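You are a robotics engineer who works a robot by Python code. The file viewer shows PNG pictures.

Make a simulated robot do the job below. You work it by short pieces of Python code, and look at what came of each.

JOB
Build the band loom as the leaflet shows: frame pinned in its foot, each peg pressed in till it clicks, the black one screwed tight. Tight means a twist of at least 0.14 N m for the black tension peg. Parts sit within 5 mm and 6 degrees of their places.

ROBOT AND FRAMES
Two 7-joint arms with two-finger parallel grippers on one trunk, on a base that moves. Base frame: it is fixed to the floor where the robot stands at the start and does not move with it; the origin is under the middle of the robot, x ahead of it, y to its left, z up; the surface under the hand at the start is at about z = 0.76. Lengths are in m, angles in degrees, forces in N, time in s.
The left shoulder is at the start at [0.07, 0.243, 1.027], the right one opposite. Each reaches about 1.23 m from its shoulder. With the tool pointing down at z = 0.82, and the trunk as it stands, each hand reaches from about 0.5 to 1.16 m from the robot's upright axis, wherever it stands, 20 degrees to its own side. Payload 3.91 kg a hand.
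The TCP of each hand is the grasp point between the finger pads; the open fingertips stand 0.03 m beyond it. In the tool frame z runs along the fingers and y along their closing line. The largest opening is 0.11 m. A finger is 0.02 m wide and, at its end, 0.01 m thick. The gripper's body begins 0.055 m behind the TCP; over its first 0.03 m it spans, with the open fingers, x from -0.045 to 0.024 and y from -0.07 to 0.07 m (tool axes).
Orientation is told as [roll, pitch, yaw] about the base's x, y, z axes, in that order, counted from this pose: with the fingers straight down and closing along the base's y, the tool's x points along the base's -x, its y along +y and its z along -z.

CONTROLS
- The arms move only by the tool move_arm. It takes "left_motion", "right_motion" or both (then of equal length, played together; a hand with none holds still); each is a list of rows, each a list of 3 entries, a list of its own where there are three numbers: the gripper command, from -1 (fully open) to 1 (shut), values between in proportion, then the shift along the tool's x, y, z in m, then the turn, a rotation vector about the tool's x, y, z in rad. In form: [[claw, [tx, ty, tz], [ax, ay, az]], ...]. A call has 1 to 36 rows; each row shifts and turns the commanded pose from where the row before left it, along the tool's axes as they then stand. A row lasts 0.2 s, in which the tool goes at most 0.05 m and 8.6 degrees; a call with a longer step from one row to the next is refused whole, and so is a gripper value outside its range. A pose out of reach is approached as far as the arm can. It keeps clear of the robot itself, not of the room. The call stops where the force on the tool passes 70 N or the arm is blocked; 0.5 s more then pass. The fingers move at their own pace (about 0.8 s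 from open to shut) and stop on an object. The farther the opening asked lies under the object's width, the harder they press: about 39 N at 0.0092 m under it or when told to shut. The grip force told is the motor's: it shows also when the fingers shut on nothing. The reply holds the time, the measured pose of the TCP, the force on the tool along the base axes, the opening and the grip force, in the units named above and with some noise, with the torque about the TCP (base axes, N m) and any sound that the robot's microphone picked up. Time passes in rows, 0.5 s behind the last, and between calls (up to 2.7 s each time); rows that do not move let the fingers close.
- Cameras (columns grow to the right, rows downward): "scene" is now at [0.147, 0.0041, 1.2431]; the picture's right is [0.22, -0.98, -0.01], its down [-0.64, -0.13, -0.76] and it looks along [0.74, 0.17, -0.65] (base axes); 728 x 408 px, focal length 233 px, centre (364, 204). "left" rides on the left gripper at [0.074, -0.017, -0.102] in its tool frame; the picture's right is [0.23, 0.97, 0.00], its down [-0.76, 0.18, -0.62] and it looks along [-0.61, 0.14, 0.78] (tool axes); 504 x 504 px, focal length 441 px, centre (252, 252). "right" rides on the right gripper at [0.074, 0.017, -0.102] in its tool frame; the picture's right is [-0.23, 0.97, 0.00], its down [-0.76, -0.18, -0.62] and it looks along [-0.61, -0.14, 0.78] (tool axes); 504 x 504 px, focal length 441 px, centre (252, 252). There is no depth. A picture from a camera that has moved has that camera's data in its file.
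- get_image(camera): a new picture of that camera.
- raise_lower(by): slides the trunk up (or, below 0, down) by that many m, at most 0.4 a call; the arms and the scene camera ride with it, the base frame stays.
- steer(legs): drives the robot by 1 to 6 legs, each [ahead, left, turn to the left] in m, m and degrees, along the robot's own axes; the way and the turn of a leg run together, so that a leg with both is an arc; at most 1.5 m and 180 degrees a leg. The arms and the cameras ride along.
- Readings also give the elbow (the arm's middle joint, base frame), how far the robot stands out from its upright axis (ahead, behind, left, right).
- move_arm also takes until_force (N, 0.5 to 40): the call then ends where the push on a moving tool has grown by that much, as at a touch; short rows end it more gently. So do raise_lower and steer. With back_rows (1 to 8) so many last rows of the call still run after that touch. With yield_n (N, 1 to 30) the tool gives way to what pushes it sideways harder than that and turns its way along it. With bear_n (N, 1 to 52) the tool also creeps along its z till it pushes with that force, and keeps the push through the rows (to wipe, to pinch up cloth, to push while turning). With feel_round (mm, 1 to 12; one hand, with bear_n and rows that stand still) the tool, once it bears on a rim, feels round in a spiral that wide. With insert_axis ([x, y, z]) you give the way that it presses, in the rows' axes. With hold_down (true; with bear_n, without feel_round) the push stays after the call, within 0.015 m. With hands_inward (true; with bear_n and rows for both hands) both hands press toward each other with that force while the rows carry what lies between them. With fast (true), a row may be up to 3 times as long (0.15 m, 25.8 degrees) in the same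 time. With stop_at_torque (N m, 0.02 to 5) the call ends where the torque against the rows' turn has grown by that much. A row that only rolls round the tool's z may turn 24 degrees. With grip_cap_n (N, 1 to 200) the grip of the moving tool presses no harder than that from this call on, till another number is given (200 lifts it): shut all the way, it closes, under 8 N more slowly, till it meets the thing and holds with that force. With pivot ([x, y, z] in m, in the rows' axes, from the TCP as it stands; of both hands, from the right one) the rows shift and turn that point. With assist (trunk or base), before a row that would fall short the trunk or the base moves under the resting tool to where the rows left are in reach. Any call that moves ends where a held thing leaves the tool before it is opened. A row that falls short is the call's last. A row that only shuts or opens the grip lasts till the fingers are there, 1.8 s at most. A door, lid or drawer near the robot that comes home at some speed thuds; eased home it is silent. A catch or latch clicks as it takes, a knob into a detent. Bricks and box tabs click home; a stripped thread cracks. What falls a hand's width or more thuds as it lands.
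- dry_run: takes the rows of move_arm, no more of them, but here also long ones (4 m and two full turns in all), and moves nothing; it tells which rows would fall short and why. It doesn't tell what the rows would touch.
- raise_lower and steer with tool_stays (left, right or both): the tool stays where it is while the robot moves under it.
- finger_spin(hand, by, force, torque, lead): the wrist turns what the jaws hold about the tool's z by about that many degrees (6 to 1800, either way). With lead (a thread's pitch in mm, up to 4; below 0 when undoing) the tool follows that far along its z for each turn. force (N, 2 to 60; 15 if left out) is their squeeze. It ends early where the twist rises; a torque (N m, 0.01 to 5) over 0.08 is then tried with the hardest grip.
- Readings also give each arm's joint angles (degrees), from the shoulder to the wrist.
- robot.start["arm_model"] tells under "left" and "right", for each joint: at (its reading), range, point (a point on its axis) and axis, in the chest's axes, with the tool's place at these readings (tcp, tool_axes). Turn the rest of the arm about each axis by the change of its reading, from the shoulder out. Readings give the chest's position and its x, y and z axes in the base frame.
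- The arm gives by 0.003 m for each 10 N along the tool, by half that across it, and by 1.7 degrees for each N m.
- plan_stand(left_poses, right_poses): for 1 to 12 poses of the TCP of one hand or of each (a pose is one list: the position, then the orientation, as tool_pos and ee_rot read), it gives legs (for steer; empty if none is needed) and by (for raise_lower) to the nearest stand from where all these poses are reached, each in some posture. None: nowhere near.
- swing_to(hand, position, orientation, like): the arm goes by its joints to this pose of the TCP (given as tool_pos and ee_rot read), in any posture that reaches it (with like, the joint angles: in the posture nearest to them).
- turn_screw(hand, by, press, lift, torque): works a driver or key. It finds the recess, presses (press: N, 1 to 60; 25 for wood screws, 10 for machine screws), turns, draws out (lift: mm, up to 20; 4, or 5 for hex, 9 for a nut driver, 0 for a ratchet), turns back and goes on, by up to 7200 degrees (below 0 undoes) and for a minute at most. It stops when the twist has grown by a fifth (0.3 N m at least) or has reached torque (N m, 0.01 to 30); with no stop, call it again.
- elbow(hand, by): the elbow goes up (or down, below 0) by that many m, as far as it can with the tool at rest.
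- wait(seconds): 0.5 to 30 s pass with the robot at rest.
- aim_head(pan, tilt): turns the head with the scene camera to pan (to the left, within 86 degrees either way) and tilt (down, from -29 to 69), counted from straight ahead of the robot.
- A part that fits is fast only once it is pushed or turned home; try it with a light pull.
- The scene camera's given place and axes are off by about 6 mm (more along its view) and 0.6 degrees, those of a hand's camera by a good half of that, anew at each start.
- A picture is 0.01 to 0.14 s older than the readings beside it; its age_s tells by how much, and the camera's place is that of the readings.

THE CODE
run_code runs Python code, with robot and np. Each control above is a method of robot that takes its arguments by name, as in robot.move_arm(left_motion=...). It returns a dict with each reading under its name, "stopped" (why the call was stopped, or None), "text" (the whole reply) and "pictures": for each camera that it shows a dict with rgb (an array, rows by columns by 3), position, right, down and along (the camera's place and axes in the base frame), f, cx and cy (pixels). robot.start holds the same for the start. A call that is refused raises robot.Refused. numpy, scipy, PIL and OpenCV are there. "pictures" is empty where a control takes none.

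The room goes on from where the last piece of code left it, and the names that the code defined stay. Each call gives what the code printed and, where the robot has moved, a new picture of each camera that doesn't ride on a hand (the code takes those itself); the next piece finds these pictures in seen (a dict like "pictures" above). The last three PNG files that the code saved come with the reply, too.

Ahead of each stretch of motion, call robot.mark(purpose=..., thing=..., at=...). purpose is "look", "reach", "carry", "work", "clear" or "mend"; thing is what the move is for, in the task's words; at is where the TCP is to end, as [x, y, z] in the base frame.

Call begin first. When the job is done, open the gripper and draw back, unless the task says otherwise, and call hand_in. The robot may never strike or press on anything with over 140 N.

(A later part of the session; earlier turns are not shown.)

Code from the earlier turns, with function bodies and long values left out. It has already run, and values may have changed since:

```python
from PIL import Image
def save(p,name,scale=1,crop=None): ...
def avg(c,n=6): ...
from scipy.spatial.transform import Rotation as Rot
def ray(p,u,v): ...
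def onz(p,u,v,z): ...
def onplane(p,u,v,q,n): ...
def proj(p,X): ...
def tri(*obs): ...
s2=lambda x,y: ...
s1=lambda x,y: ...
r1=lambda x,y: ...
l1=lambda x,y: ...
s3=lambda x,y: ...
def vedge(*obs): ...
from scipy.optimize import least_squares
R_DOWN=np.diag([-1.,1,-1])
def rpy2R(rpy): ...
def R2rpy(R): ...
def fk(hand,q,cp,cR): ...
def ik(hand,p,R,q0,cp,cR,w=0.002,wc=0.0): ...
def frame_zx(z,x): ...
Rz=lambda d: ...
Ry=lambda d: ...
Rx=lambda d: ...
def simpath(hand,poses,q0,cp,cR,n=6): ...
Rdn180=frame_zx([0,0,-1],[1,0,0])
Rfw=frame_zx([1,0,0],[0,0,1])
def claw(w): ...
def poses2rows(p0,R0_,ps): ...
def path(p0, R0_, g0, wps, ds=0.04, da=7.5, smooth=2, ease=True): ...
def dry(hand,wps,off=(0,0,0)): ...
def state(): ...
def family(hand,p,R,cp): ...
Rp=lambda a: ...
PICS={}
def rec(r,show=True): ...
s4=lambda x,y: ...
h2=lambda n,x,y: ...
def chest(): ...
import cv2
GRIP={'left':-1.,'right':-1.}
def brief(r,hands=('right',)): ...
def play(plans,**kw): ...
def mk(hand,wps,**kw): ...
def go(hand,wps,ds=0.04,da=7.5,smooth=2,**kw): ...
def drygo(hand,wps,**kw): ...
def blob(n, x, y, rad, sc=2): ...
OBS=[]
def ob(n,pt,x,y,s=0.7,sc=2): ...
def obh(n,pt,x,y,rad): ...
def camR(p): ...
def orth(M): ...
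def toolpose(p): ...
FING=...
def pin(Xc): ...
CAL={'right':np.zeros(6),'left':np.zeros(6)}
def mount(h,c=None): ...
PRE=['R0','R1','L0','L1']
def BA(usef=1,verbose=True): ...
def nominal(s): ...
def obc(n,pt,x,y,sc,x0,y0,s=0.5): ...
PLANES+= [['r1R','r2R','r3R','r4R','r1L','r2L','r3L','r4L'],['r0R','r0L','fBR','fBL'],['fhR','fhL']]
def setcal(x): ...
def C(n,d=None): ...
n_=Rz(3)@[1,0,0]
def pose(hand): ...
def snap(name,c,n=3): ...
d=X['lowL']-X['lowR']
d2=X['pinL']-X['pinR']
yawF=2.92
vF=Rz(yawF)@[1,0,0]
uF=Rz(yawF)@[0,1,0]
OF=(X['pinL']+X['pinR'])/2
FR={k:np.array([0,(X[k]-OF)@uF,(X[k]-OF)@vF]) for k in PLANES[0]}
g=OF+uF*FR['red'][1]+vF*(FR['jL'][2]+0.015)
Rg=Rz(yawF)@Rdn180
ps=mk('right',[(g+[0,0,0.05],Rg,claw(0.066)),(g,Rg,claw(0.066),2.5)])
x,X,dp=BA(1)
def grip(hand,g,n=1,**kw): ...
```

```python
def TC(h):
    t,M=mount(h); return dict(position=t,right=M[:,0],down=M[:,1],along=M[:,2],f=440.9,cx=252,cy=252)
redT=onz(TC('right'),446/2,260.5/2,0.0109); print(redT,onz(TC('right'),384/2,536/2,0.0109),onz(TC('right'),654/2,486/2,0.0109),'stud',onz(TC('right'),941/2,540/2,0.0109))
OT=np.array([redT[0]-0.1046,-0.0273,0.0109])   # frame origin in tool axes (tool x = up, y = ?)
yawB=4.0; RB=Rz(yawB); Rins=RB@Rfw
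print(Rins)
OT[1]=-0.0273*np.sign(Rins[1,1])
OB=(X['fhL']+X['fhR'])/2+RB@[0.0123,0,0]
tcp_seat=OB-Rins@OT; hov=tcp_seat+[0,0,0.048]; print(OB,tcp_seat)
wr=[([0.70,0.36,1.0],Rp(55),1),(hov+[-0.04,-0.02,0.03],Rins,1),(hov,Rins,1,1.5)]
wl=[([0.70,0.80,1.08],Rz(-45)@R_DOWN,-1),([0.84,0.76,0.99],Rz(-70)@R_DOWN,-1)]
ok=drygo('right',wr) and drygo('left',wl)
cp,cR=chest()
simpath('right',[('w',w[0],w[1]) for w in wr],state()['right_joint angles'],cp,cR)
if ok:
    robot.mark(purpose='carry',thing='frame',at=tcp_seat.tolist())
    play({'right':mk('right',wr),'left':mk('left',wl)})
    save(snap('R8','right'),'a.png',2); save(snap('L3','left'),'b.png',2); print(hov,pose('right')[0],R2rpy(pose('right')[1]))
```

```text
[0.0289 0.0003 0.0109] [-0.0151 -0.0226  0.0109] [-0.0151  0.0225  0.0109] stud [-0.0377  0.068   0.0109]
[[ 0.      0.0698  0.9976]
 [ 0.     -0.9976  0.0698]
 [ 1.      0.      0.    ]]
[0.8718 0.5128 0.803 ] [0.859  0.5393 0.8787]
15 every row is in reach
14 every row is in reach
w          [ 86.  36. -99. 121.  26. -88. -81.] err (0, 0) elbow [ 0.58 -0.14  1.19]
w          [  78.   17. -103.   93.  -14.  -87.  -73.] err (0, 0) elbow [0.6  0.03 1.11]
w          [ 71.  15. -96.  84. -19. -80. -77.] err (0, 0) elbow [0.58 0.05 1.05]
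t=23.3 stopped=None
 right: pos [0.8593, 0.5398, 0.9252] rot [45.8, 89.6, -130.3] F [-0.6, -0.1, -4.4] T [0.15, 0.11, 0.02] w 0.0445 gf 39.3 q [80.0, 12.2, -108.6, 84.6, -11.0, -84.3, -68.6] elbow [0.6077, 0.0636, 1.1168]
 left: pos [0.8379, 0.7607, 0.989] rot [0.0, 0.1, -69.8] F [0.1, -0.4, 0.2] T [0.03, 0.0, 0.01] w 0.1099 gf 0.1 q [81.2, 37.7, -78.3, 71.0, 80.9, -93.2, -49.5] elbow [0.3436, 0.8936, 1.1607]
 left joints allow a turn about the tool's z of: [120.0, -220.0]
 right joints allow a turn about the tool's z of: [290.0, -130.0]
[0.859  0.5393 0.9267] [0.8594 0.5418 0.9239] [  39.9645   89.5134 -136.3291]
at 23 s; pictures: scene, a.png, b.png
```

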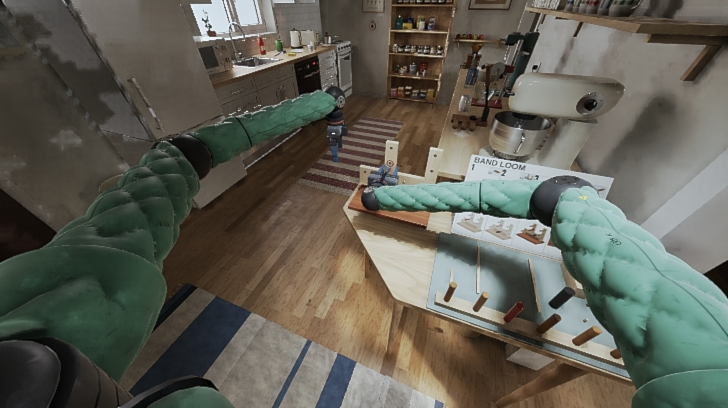

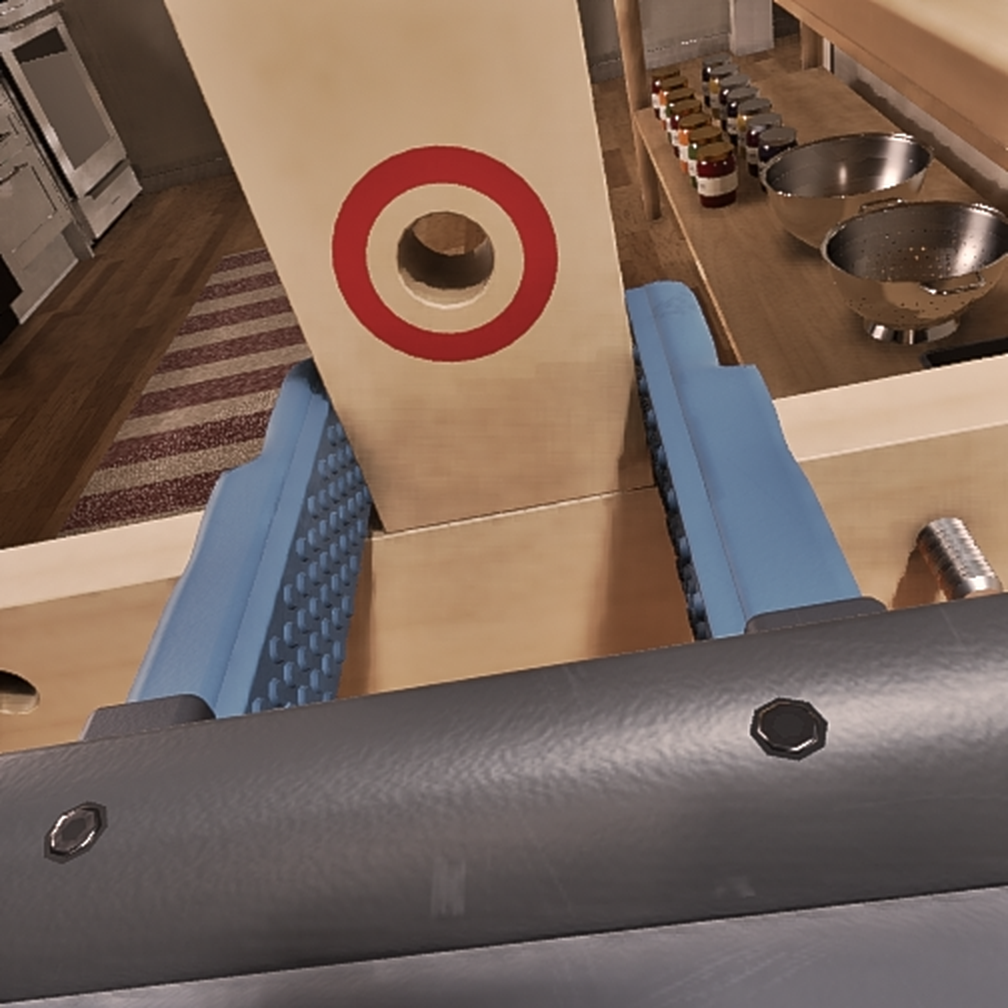

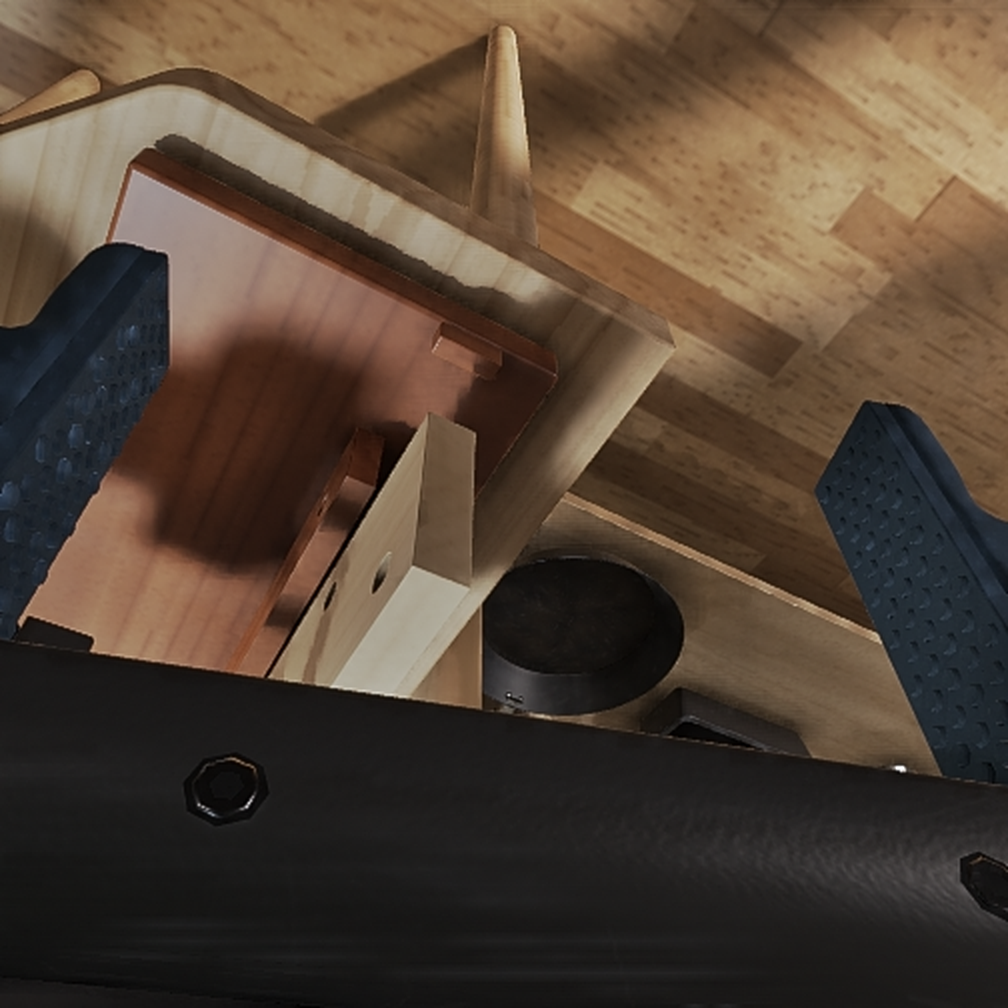

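```python
def zoom(n,name,box,sc,gam=0.7,pts=None,cam=None):
    im=(255*(PICS[n]['rgb']/255.)**gam).astype(np.uint8)
    im=Image.fromarray(im).crop(box); im=np.array(im.resize((int(im.width*sc),int(im.height*sc)),Image.BICUBIC))
    if pts is not None:
        for q in pts:
            u,v=proj(cam or C(n),q); cv2.drawMarker(im,(int((u-box[0])*sc),int((v-box[1])*sc)),(0,255,0),cv2.MARKER_CROSS,9,1)
    Image.fromarray(im).save(name)
snap('L3','left',8)
zoom('L3','a.png',(105,150,305,350),6)
```

```text
at 23 s; pictures: a.png
```

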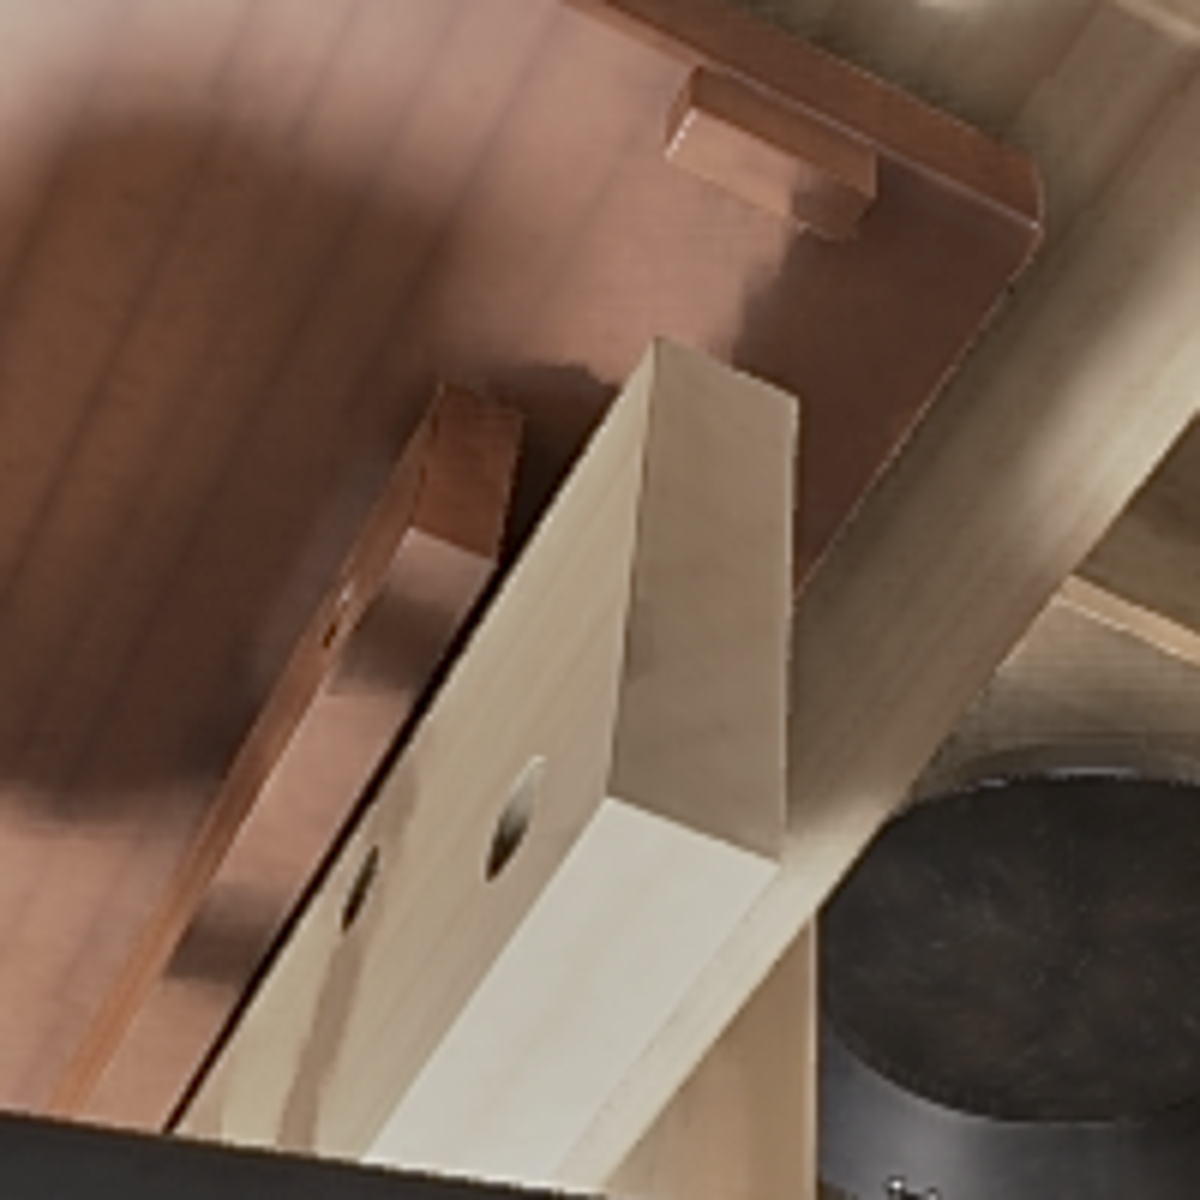

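```python
z3=lambda x,y:(105+x/6,150+y/6)
for k,(a,b) in dict(r0L=(443,380),r1L=(410,527),r2L=(495,560),r5L=(524,414),fhL=(339,613),fBL=(1042,230),sL1=(692,107),sL2=(664,156),sL3=(878,192),sL4=(853,242)).items(): obc('L3',k,a,b,6,105,150)
ob('L3','fFL',129,166);ob('L1','fFL',802,277);ob('L1','fFR',302,198);ob('L0','fFR',226,351);obc('R2','fFR',330,184,8,270,90)
for k,(a,b) in dict(sL1=(1408,318),sL2=(1383,316),sL3=(1369,384),sL4=(1345,382),sR1=(68,165),sR2=(99,168),sR3=(73,239),sR4=(102,242)).items(): obc('L0',k,a,b,4.5,100,240,0.8)
OBS[:]=[o for o in OBS if o[1]!='tabL']
FN='x y yaw z hl rt sw rh hh fl fb ff si sh sa'.split()
F0=np.array([0.8595,0.512,np.radians(4),0.783,0.11,0.012,0.0186,0.034,0.018,0.169,0.068,0.103,0.161,0.01,0.015])
def footpts(F):
    x_,y_,yaw,z_,hl,rt,sw,rh,hh,fl,fb,ff,si,sh,sa=F; D={}
    for s,n in [(1,'L'),(-1,'R')]:
        c=rt+sw/2
        D.update({'r0'+n:[0,s*hl,0],'r5'+n:[rt,s*hl,0],'r1'+n:[0,s*hl,rh],'r2'+n:[rt,s*hl,rh],'r3'+n:[rt+sw,s*hl,rh],'r4'+n:[2*rt+sw,s*hl,rh],'fh'+n:[0,s*.08,hh],'fB'+n:[fb,s*fl,0],'fF'+n:[-ff,s*fl,0],
                  's'+n+'1':[c-sa,s*fl,sh],'s'+n+'2':[c-sa,s*si,sh],'s'+n+'3':[c+sa,s*fl,sh],'s'+n+'4':[c+sa,s*si,sh]})
    Q=Rz(np.degrees(yaw)); return {k:Q@v+[x_,y_,z_] for k,v in D.items()}
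def BA2(verbose=True):
    fp=footpts(F0); pics=sorted({o[0] for o in OBS}); pts=sorted({o[1] for o in OBS}-set(fp)); nf=len(F0)
    X0=[]
    for k in pts:
        oo=[(PICS[o[0]],o[2],o[3]) for o in OBS if o[1]==k]
        X0.append(tri(*oo)[0] if len(oo)>1 else onz(*oo[0],0.79))
    TP={n:toolpose(PICS[n]) for n in pics}; npi=len(pics); o_=18+nf
    rd=np.array([PICS[n]['tcp']-TP[n][0] for n in pics])
    def f(x,detail=False):
        c={'right':x[:6],'left':x[6:12]}; fg=x[12:15]; od=x[15:18]; F=x[18:o_]; dp=x[o_:o_+6*npi].reshape(-1,6); X=dict(zip(pts,x[o_+6*npi:].reshape(-1,3))); X.update(footpts(F))
        mo={h:mount(h,c[h]) for h in c}; cams={}
        for n,d in zip(pics,dp):
            p,R=TP[n]; p=p+d[:3]; R=Rot.from_rotvec(d[3:]).as_matrix()@R
            if n in PRE: Q=Rz(np.degrees(od[2])); p=Q@p+[od[0],od[1],0]; R=Q@R
            t,M=mo[PICS[n]['cam']]; cams[n]=(p+R@t,R@M)
        res=[(pin(cams[n][1].T@(X[k]-cams[n][0]))-[u,v])/s for n,k,u,v,s in OBS]
        fr=[]
        for h in FING:
            t,M=mo[h]
            for i,y,u,v in FING[h]: fr.append((pin(M.T@(np.array([(1-2*i)*(0.01+fg[0]),y+np.sign(y)*fg[1],0.03+fg[2]])-t))-[u/2,v/2])/1.0)
        if detail: return res,fr,X,dp
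        pl=[(X[k][2]-np.mean([X[j][2] for j in g if j in X]))/1e-4 for g in PLANES for k in g if k in X]
        return np.r_[np.ravel(res),np.ravel(fr),pl,x[:12]/np.tile([.003]*3+[.006]*3,2),fg/[.001,.0007,.001],od/[.001,.001,.002],(dp/([.0008]*3+[.0012]*3)).ravel(),((dp[:,:3]-rd)/.001).ravel()]
    s=least_squares(f,np.r_[np.zeros(18),F0,np.zeros(6*npi),np.ravel(X0)],x_scale=1e-3,loss='soft_l1',f_scale=2)
    res,fr,X,dp=f(s.x,True); sd=np.sqrt(np.diag(np.linalg.inv(s.jac.T@s.jac)))
    if verbose:
        print('cost',s.cost,'\nright',s.x[:3]*1e3,np.degrees(s.x[3:6]),'sd',sd[:3]*1e3,'\nleft',s.x[6:9]*1e3,np.degrees(s.x[9:12]),'sd',sd[6:9]*1e3,'\nfing',s.x[12:15]*1e3,'odo',s.x[15:18]*1e3)
        print({k:(round(v,4),round(e*1e3,2)) for k,v,e in zip(FN,s.x[18:o_].tolist(),sd[18:o_].tolist())})
        print('big',[(o[0],o[1],(r_*o[4]).round(1).tolist()) for o,r_ in zip(OBS,res) if np.abs(r_).max()>2],'fing res',np.abs(fr).max())
    return s.x,X,dict(zip(pics,dp))
x,X,dp=BA2(); setcal(x); FT=x[18:33]
for n in dp: print(n,(dp[n]*1e3).round(1),((PICS[n]['tcp']-toolpose(PICS[n])[0])*1e3).round(1))
yawB=np.degrees(FT[2]); RB=Rz(yawB); OBf=np.array([FT[0],FT[1],FT[3]]); print(yawB,X['red'])
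toB=lambda p:RB.T@(np.array(p)-OBf)
cam=C('L3',dp['L3'])
fm=[([0,.16,-.018],(657,336)),([1,.16,-.018],(799,400)),([0,.16,.0605],(609,796)),([1,.16,.0605],(780,861)),([0,.135,.0394],(517,818)),([0,.08,0],(361,887))]
pr,Rr=pose('right'); Rfr=Rr@Rfw.T
def f(y):
    R=Rot.from_rotvec(y[3:6]).as_matrix()@Rfr; o=pr+Rr@OT+y[:3]
    e=[(proj(cam,o+R@np.array([a*y[6],b,c]))-z3(*uv))/.5 for (a,b,c),uv in fm]
    ln=[]
    for A,uv in [([0,.16,-.018],(174,1135)),([0,.16,.0605],(362,1158))]:
        a=proj(cam,o+R@A); b=proj(cam,o+R@(np.array(A)-[0,.15,0])); d=(b-a)/np.linalg.norm(b-a); w=np.array(z3(*uv))-a; ln.append((d[0]*w[1]-d[1]*w[0])/.5)
    return np.r_[np.ravel(e),ln,y[:3]/.0015,y[3:6]/.004]
s=least_squares(f,np.r_[np.zeros(6),.018],x_scale=1e-3); y=s.x; print(y*1e3,s.fun.round(1))
o=pr+Rr@OT+y[:3]; R=Rot.from_rotvec(y[3:6]).as_matrix()@Rfr
print('frame origin in foot',toB(o),'rot',np.degrees(Rot.from_matrix(RB.T@R).as_rotvec()),'kin only',toB(pr+Rr@OT),np.degrees(Rot.from_matrix(RB.T@Rfr).as_rotvec()))
print('rib edge',toB(onz(cam,*z3(160,1132),FT[3]+FT[7])),toB(onz(cam,*z3(495,560),FT[3]+FT[7])))
```

```text
cost 53.06218936626031 
right [0.3441 1.3202 0.8045] [-0.2462 -0.2252  0.107 ] sd [0.6892 0.3315 1.2272] 
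left [-1.5493 -2.8049  5.7652] [-0.0862 -0.0452  0.1266] sd [0.6711 0.461  1.2359] 
fing [-0.0714  1.5559 -0.5668] odo [-0.3985 -0.183   0.2382]
{'x': (0.862, 0.67), 'y': (0.5128, 0.61), 'yaw': (0.0686, 2.55), 'z': (0.7842, 1.61), 'hl': (0.1099, 0.23), 'rt': (0.0119, 0.28), 'sw': (0.0193, 0.47), 'rh': (0.0334, 0.4), 'hh': (0.0179, 0.52), 'fl': (0.169, 0.33), 'fb': (0.0583, 0.46), 'ff': (0.1089, 0.44), 'si': (0.1614, 0.4), 'sh': (0.0112, 0.48), 'sa': (0.0129, 0.19)}
big [('L1', 'r0R', [0.2, -1.5])] fing res 2.7838388128074314
L0 [-1.1 -0.4  0.3  0.3  0.1  0.1] [-1.7 -0.9  0.8]
L1 [-0.6 -0.2 -0.1 -0.2 -0.3 -0. ] [-2.1 -0.2 -0.6]
L3 [-0.6  0.  -0.7  0.2  0.1 -0.2] [-0.9 -0.  -1.1]
R0 [0.1 0.4 0.1 0.2 0.  0. ] [0.5 0.7 0. ]
R1 [ 0.7 -0.4 -0.3  0.1 -0.3 -0.3] [ 1.5 -1.  -0.8]
R2 [ 0.4  0.   0.3 -0.4 -0.4 -0.1] [0.5 0.7 0.5]
R3 [ 0.1 -0.5  1.  -0.5 -0.3 -0.4] [-0.8 -0.2  2.2]
R4 [-0.3  0.8  0.3 -0.2 -0.1  0.1] [-0.3  1.5  2.3]
R5 [0.3 1.5 0.3 0.1 0.  0. ] [0.7 1.9 0.5]
3.9291921604215903 [0.6687 0.1505 0.7948]
[ 1.4608 -2.9231  0.7627 -3.336  -3.6229 -1.7112 17.8598] [ 0.4 -0.8 -1.1 -0.8 -0.2  0.   0.5  1.6 -0.4 -0.7  0.5 -0.3 -0.1  0.5
  1.  -1.9  0.5 -0.8 -0.9 -0.4]
frame origin in foot [ 0.0109 -0.0017  0.0649] rot [-0.516   0.1794 -0.3221] kin only [0.0097 0.0013 0.0641] [-0.3118  0.3735 -0.2228]
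rib edge [ 0.0118 -0.0162  0.0334] [0.0114 0.1101 0.0334]
at 23 s; pictures: none, as the robot has not moved
```

```python
def rv(d): return Rot.from_rotvec(np.radians(d)).as_matrix()
dR=RB@rv([0.45,-0.25,0.27])@RB.T
o1=pr+Rr@OT+RB@[0.0016,0.0011,-0.0105]; R1_=dR@Rr; t1=o1-R1_@OT
go('right',[(t1,R1_,1)])
print(t1,pose('right')[0],np.degrees(Rot.from_matrix(RB.T@pose('right')[1]@Rfw.T).as_rotvec()))
snap('L4','left',8); zoom('L4','a.png',(105,150,305,350),6); print(PICS['L4']['position'],PICS['L3']['position'])
```

```text
t=24.7 stopped=None
 right: pos [0.8606, 0.5404, 0.917] rot [-75.5, 89.9, 108.3] F [0.0, -0.4, -4.3] T [0.19, 0.1, -0.01] w 0.0445 gf 39.1 q [79.3, 12.0, -108.7, 83.7, -11.8, -84.0, -67.7] elbow [0.6044, 0.0622, 1.1096]
 right joints allow a turn about the tool's z of: [290.0, -130.0]
[0.8605 0.5424 0.9136] [0.8612 0.5394 0.9155] [ 0.0861 -0.0023 -0.2074]
[0.7971 0.8241 1.0925] [0.7972 0.8241 1.0922]
at 25 s; pictures: scene, a.png
```

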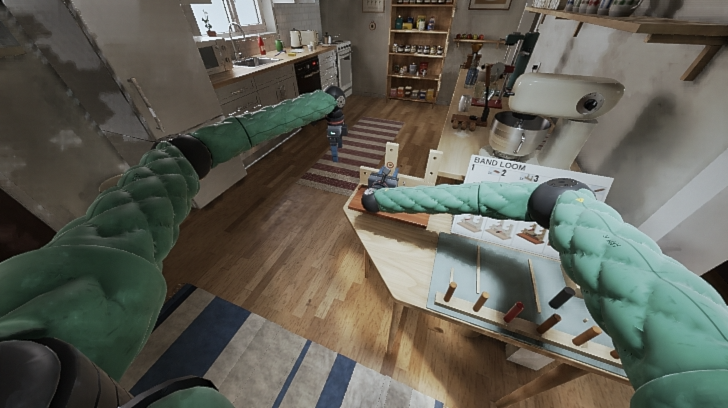

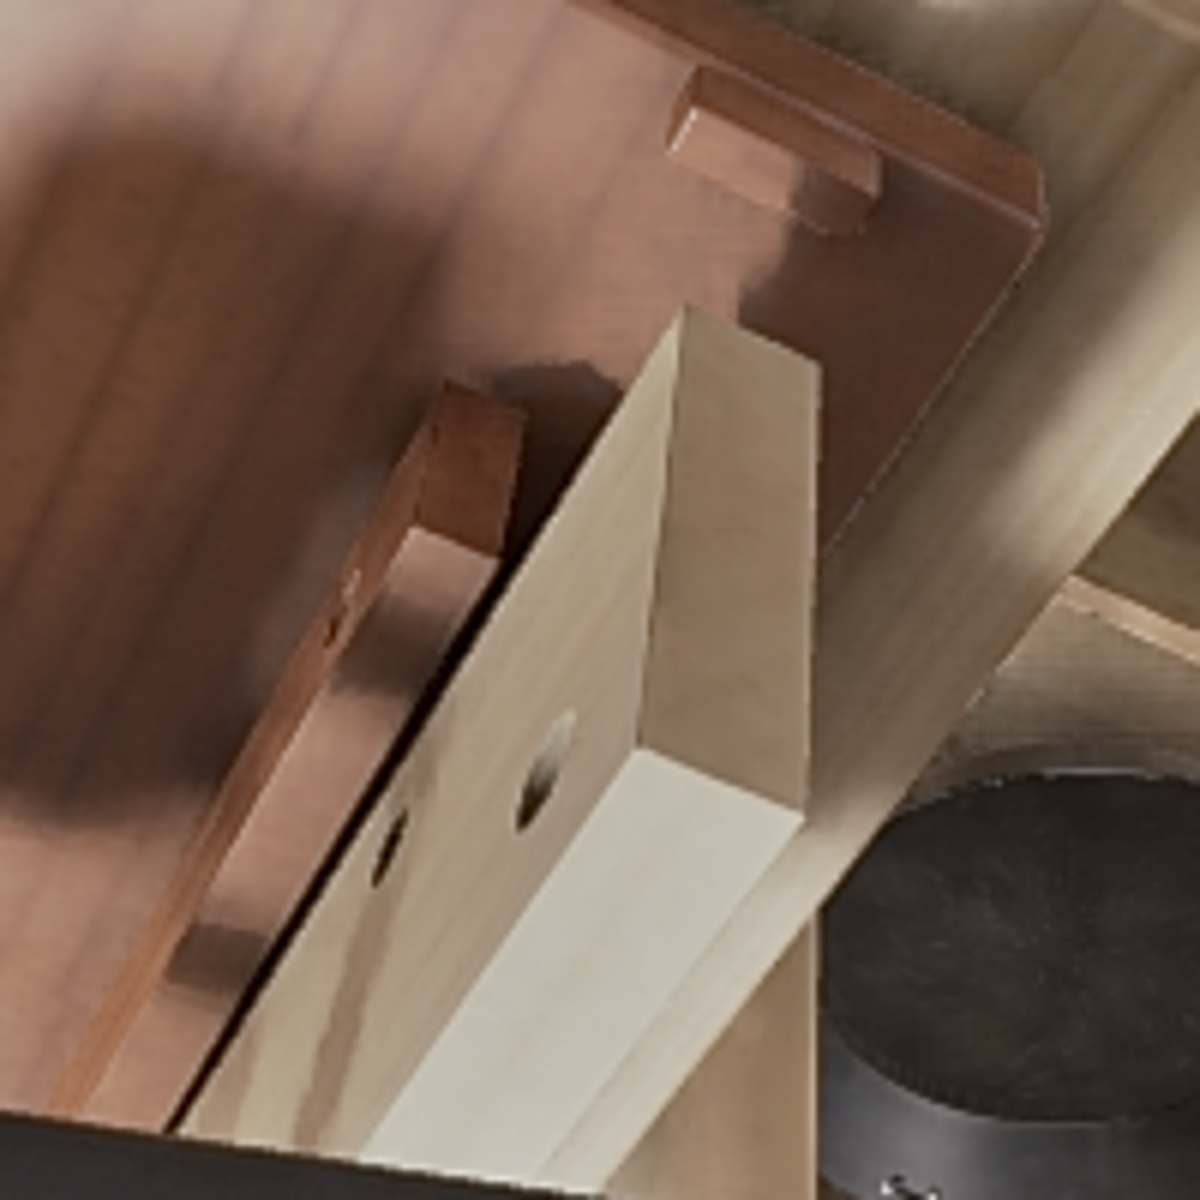

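```python
def fitframe(cam,fm,lines,sh=(0,0)):
    pr,Rr=pose('right'); pr=(pr+state()['right_tool_pos'])/2; Rfr=Rr@Rfw.T
    zz=lambda a,b:np.array(z3(a-sh[0],b-sh[1]))
    def f(y):
        R=Rot.from_rotvec(y[3:6]).as_matrix()@Rfr; o=pr+Rr@OT+y[:3]
        e=[(proj(cam,o+R@np.array([a*.018,b,c]))-zz(*uv))/.4 for (a,b,c),uv in fm]
        ln=[]
        for A,uv in lines:
            a=proj(cam,o+R@A); b=proj(cam,o+R@(np.array(A)-[0,.15,0])); d=(b-a)/np.linalg.norm(b-a); w=zz(*uv)-a; ln.append((d[0]*w[1]-d[1]*w[0])/.3)
        return np.r_[np.ravel(e),ln,y[:3]/.0015,y[3:6]/.004]
    s=least_squares(f,np.zeros(6),x_scale=1e-3); y=s.x; print(y*1e3,s.fun.round(1))
    o=pr+Rr@OT+y[:3]; R=Rot.from_rotvec(y[3:6]).as_matrix()@Rfr
    print('origin',toB(o),'rot',np.degrees(Rot.from_matrix(RB.T@R).as_rotvec()),'bottom edge',toB(o+R@[0,.11,-.018]),toB(o+R@[0,-.11,-.018]),toB(o+R@[0,.16,-.018]))
    return o,R
FM=[m[0] for m in fm]
fitframe(cam,list(zip(FM,[(686,302),(822,364),(637,745),(805,811),(546,768),(392,846)])),[([0,.16,-.018],(177,1135)),([0,.16,.0605],(359,1157))],(3,-2))
```

```text
[ 1.6553 -0.8053  0.2161 -5.2275 -1.958  -1.7877] [-0.3 -0.8 -0.5  0.1  0.  -0.2  0.7  1.5 -0.2  0.1  0.2 -1.2  0.5 -0.4
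  1.1 -0.5  0.1 -1.3 -0.5 -0.4]
origin [ 0.0131 -0.0011  0.0565] rot [-0.2202 -0.0943 -0.3098] bottom edge [0.0137 0.1089 0.0381] [ 0.0125 -0.1111  0.0389] [0.014  0.1589 0.0379]
at 25 s; pictures: none, as the robot has not moved
```

```python
def rel(hand,steps,piv=None,g=None,**kw):
    # steps: (shift in loom axes, turn in loom axes deg, n rows) relative moves; piv in tool axes
    p,R=pose(hand); p0,R0_=p.copy(),R.copy(); ps=[]; g=GRIP[hand] if g is None else g
    piv=np.zeros(3) if piv is None else np.array(piv)
    for st_ in steps:
        d,a,n=st_[:3]; g=st_[3] if len(st_)>3 else g
        for k in range(n):
            o=p+R@piv+RB@np.array(d)/n; R=RB@rv(np.array(a)/n)@RB.T@R; p=o-R@piv; ps.append((p,R,g))
    r=robot.move_arm(**{hand+'_motion':poses2rows(p0,R0_,ps)},**kw); rec(r,False); GRIP[hand]=g; brief(r,[hand]); return r
Z=[0,0,0]
r=rel('right',[([-0.0007,0.0007,-0.002],[0.1,0,0.4],2),([0,0,-0.02],Z,8)],piv=OT,until_force=4)
snap('L5','left',8); zoom('L5','a.png',(105,150,305,350),6)
```

```text
t=26.4 stopped=stopped in row 6 (right hand): the force on the tool changed by as much as was asked; the commanded pose now lies on the row's line, as far along as the tool got
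 right: pos [0.8611, 0.539, 0.9082] rot [179.2, 89.6, 3.5] F [-0.1, 1.3, -3.1] T [0.07, 0.06, 0.05] w 0.0445 gf 38.9 q [78.9, 12.0, -109.1, 83.4, -12.8, -83.6, -67.4] elbow [0.6003, 0.0627, 1.107]
 right joints allow a turn about the tool's z of: [290.0, -130.0]
 stopped in row 6 (right hand): the force on the tool changed by as much as was asked; the commanded pose now lies on the row's line, as far along as the tool got
at 26 s; pictures: scene, a.png
```

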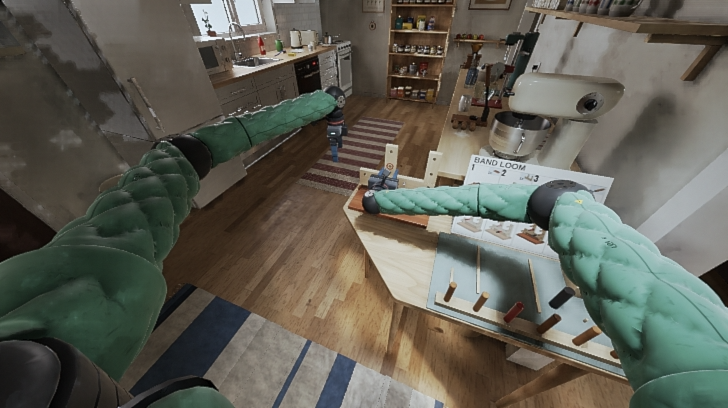

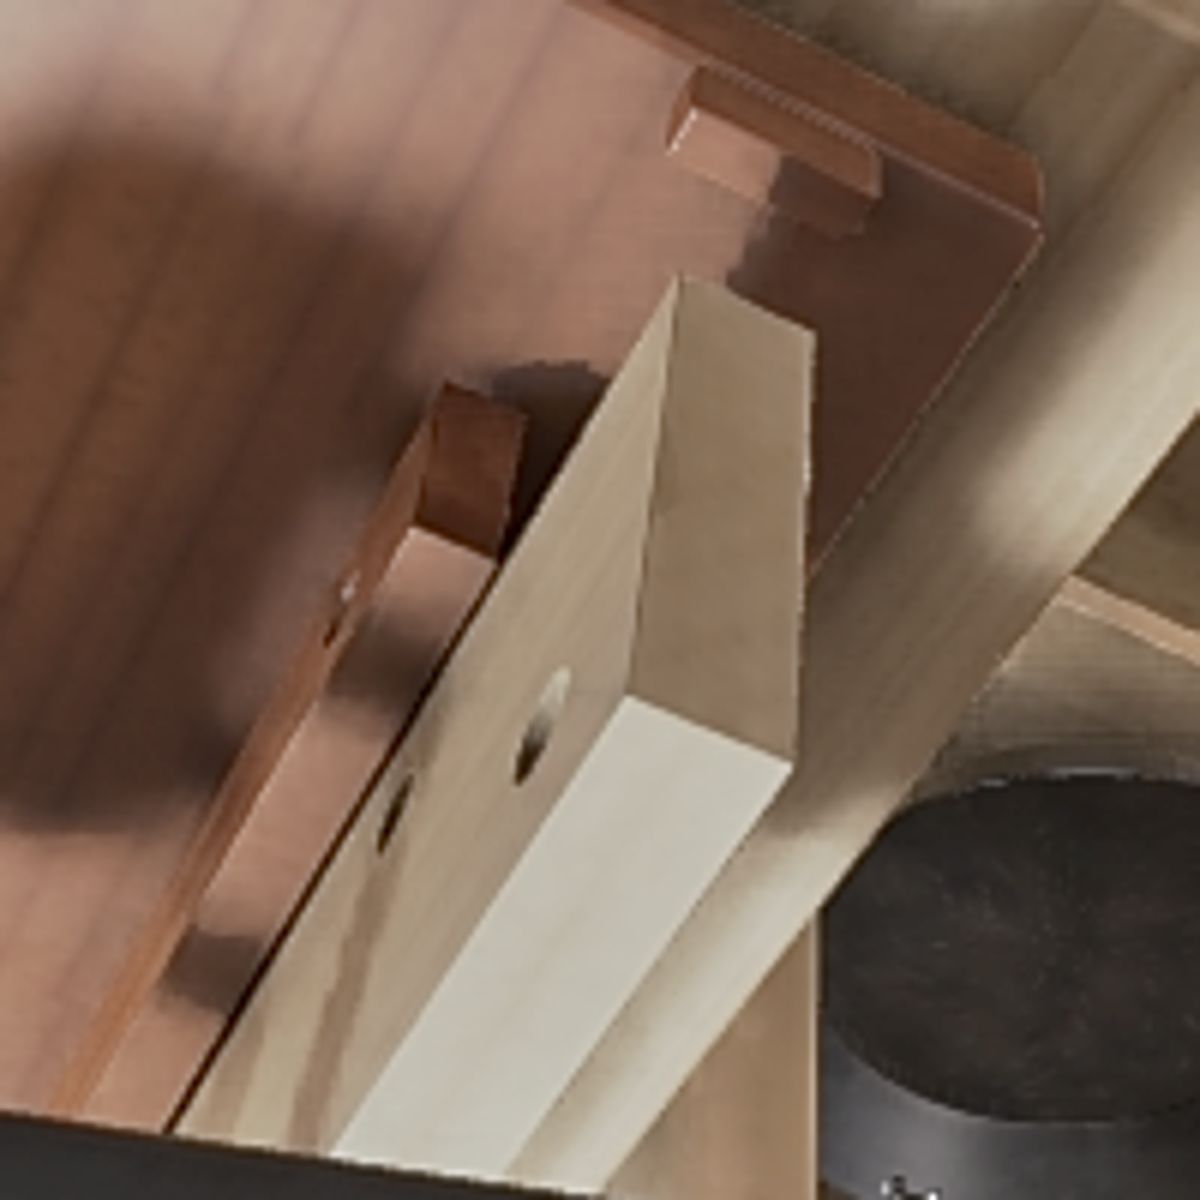

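```python
fitframe(cam,list(zip(FM,[(679,271),(815,332),(627,694),(793,762),(542,725),(397,810)])),[([0,.16,-.018],(176,1135)),([0,.16,.0605],(328,1153))],(2,0))
r=rel('right',[([-0.0007,0.0005,0],[0,0,-0.15],2),([0,0,-0.016],Z,8)],piv=OT,until_force=5)
snap('L6','left',8); zoom('L6','a.png',(105,150,305,350),6)
```

```text
[ 2.087  -0.4841  0.347  -2.4009 -3.038  -3.2203] [ 0.3 -0.7 -0.5  0.2 -0.6 -0.1  0.   0.4 -0.5 -0.3  0.3 -0.5 -0.5  1.2
  1.4 -0.3  0.2 -0.6 -0.8 -0.8]
origin [ 0.0139 -0.0014  0.0495] rot [-0.2264 -0.5604  0.3588] bottom edge [0.0134 0.1085 0.031 ] [ 0.0148 -0.1115  0.0319] [0.0131 0.1585 0.0308]
t=27.7 stopped=stopped in row 4 (right hand): the force on the tool changed by as much as was asked; the commanded pose now lies on the row's line, as far along as the tool got
 right: pos [0.859, 0.5417, 0.9099] rot [178.4, 89.6, 2.9] F [4.0, 2.1, -4.6] T [0.27, -0.23, -0.31] w 0.0445 gf 39.3 q [78.9, 11.9, -109.0, 83.4, -12.9, -83.6, -67.4] elbow [0.5986, 0.0621, 1.1082]
 right joints allow a turn about the tool's z of: [290.0, -130.0]
 stopped in row 4 (right hand): the force on the tool changed by as much as was asked; the commanded pose now lies on the row's line, as far along as the tool got
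at 28 s; pictures: scene, a.png
```

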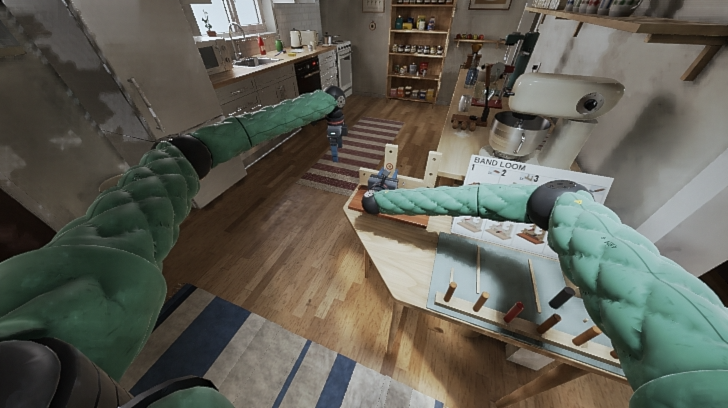

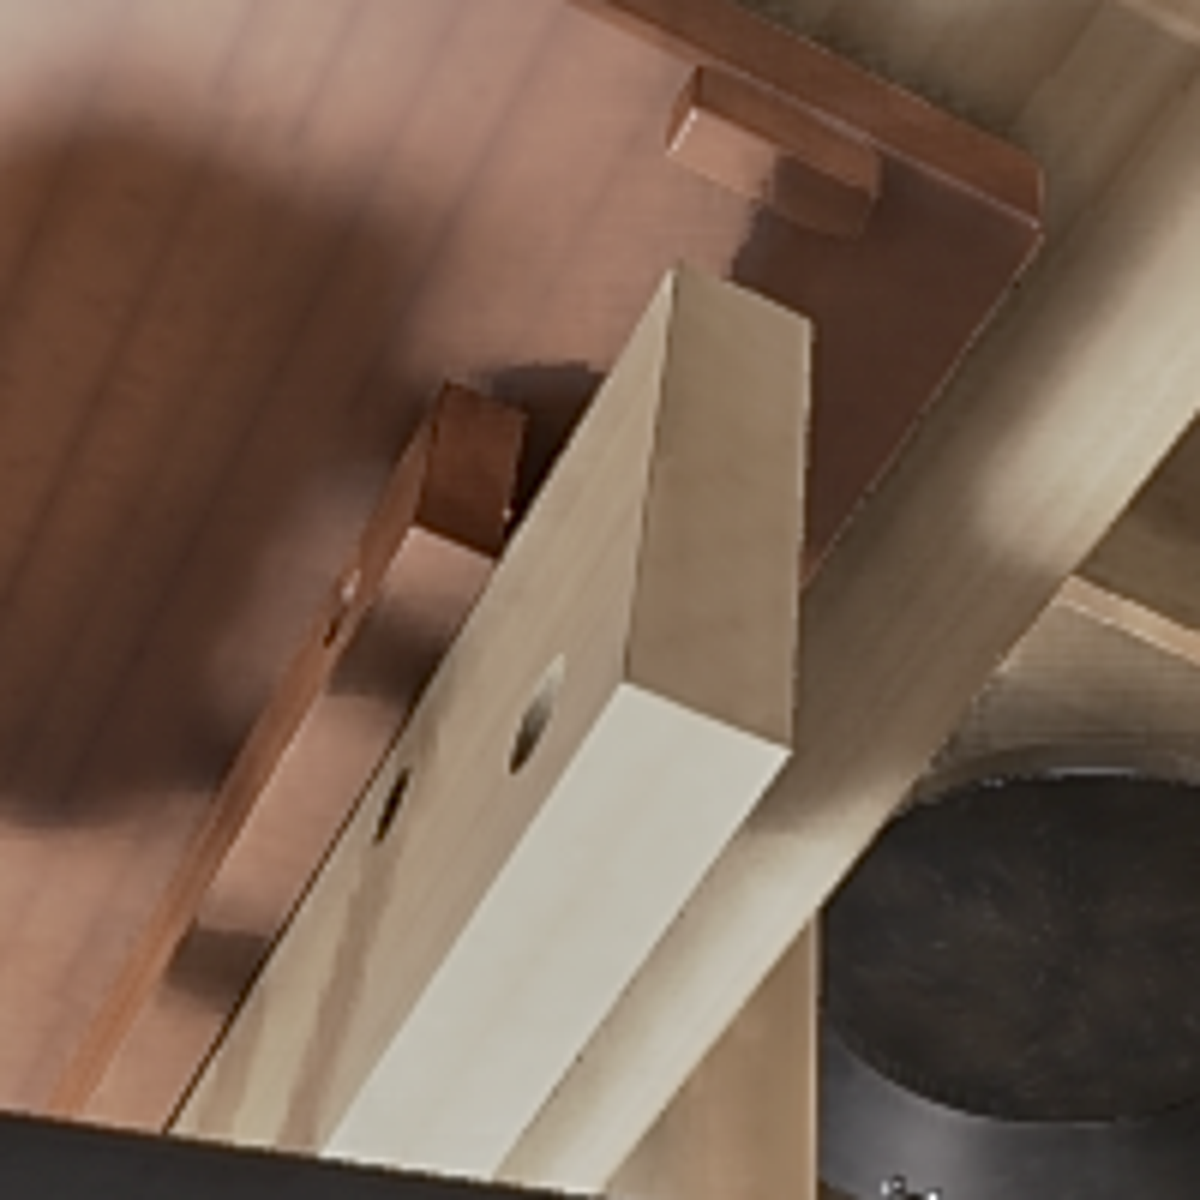

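```python
r=rel('right',[([0.0004,0,-0.001],[0,0.2,-0.35],2),([0,0,-0.017],Z,6)],piv=OT,until_force=7)
snap('L7','left',8); zoom('L7','a.png',(105,150,305,350),6)
```

```text
t=29.1 stopped=stopped in row 4 (right hand): the force on the tool changed by as much as was asked; the commanded pose now lies on the row's line, as far along as the tool got
 right: pos [0.8609, 0.5412, 0.9101] rot [178.8, 89.7, 2.9] F [1.2, -0.4, -2.5] T [0.02, 0.05, -0.02] w 0.0445 gf 38.9 q [78.7, 11.8, -108.8, 83.1, -12.7, -83.8, -67.6] elbow [0.6045, 0.0644, 1.106]
 right joints allow a turn about the tool's z of: [290.0, -130.0]
 stopped in row 4 (right hand): the force on the tool changed by as much as was asked; the commanded pose now lies on the row's line, as far along as the tool got
at 29 s; pictures: scene, a.png
```

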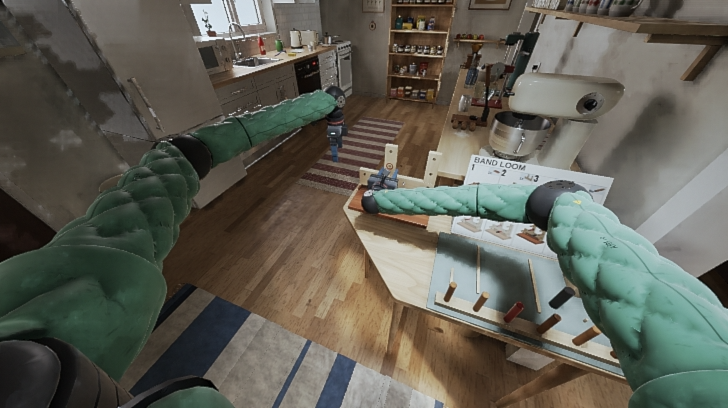

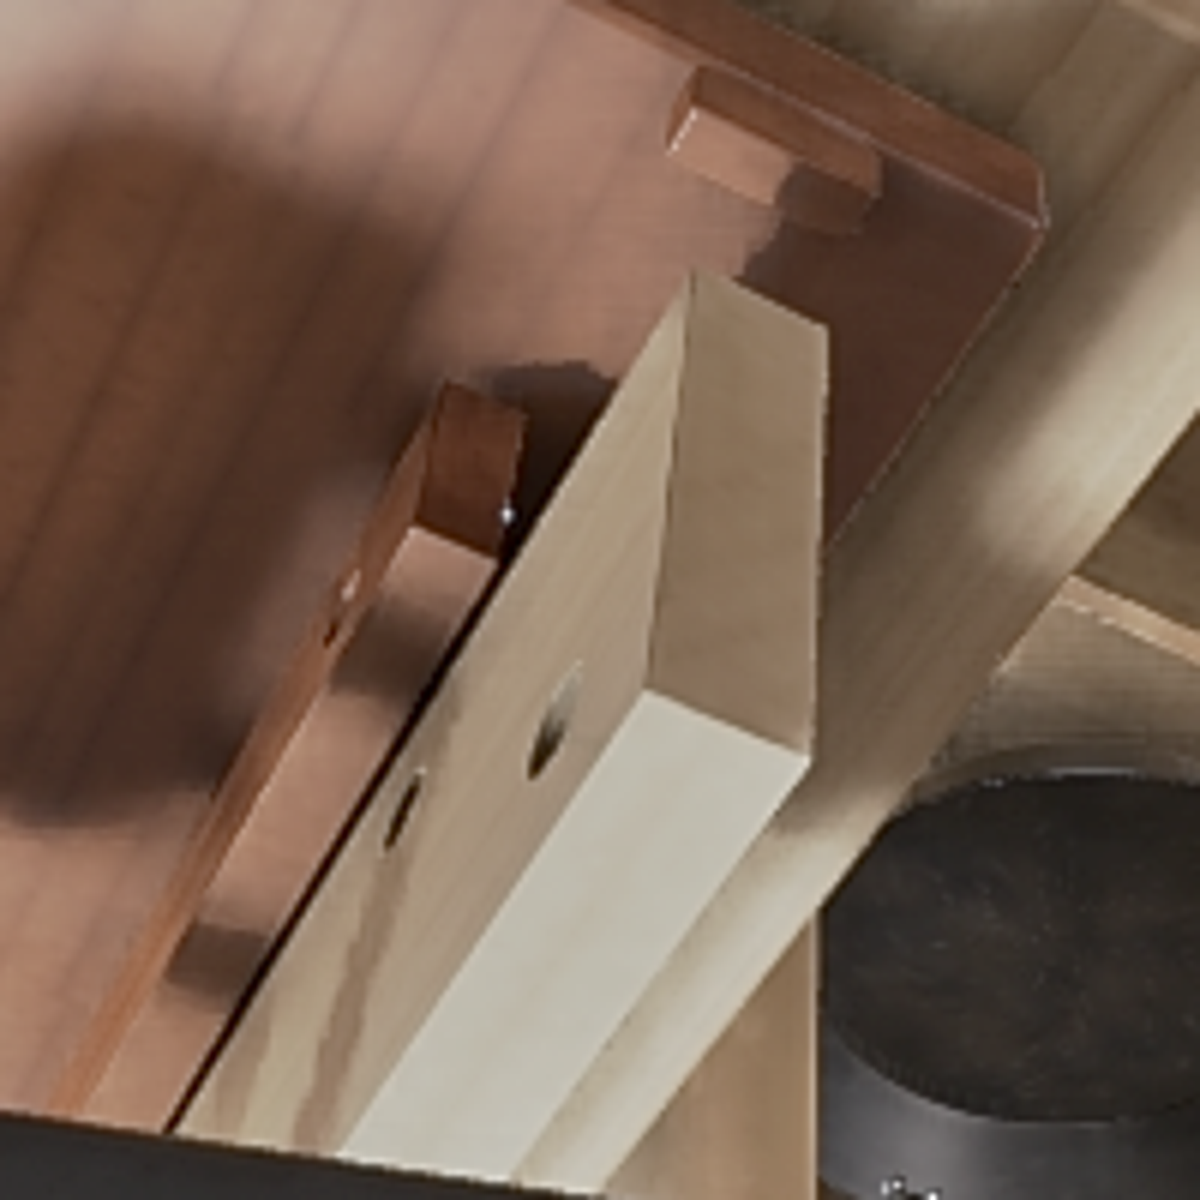

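```python
from scipy.ndimage import map_coordinates
fitframe(cam,list(zip(FM,[(675,261),(812,322),(623,680),(790,748),(537,713),(394,799)])),[([0,.16,-.018],(169,1135)),([0,.16,.0605],(319,1153))],(2,-1))
fitframe(cam,list(zip(FM,[(694,267),(829,329),(645,688),(809,757),(556,718),(405,808)])),[([0,.16,-.018],(176,1135)),([0,.16,.0605],(337,1155))],(2,-1))
for n in ['L4','L5','L6','L7']:
    im=PICS[n]['rgb'].astype(float).mean(2); out=[]
    for yy in [0.1,0.07,0.04,0.015,-0.01]:
        xs=np.linspace(0.008,0.019,45); pr_=[]
        for y2 in np.linspace(yy-.005,yy+.005,11):
            uv=proj(cam,np.array([OBf+RB@[a,y2,FT[7]] for a in xs])); pr_.append(map_coordinates(im,[uv[:,1]-.5,uv[:,0]-.5],order=1))
        pr_=np.mean(pr_,0); i=pr_.argmin(); ref=np.where(np.arange(45)<i,pr_[:6].mean(),pr_[-6:].mean())
        out.append(round(float(((ref-pr_)/(ref-8)).sum()*0.25),2))
    print(n,out)
save(snap('S3','scene',6),'a.png',9,(330,120,470,240))
```

```text
[ 0.1508 -1.6237 -1.135  -4.6171 -3.2692  2.8648] [ 0.7 -1.1 -0.4 -0.2 -0.4  0.1 -0.   0.8  0.1 -0.2  0.1  0.3 -0.7  0.6
  0.1 -1.1 -0.8 -1.2 -0.8  0.7]
origin [ 0.013  -0.0005  0.0493] rot [-0.3068 -0.5578  0.348 ] bottom edge [0.0126 0.1094 0.0307] [ 0.0139 -0.1106  0.0319] [0.0123 0.1594 0.0305]
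[ 1.14   -0.8831 -0.1565 -5.671  -3.5272 -3.0894] [-0.1 -0.9 -0.6 -0.1 -0.5  0.1  0.8  0.7 -0.4  0.6  0.5 -1.1  0.1  0.2
  0.8 -0.6 -0.1 -1.4 -0.9 -0.8]
origin [0.0141 0.0001 0.0503] rot [-0.3692 -0.5682  0.0071] bottom edge [0.0143 0.11   0.0316] [ 0.0143 -0.11    0.033 ] [0.0143 0.16   0.0313]
L4 [2.67, 2.63, 2.11, 2.65, 1.46]
L5 [1.21, 2.42, 1.29, 2.52, 0.87]
L6 [0.98, 1.69, 0.67, 2.0, 0.33]
L7 [1.85, 0.56, 1.64, 2.48, 0.99]
at 29 s; pictures: a.png
```

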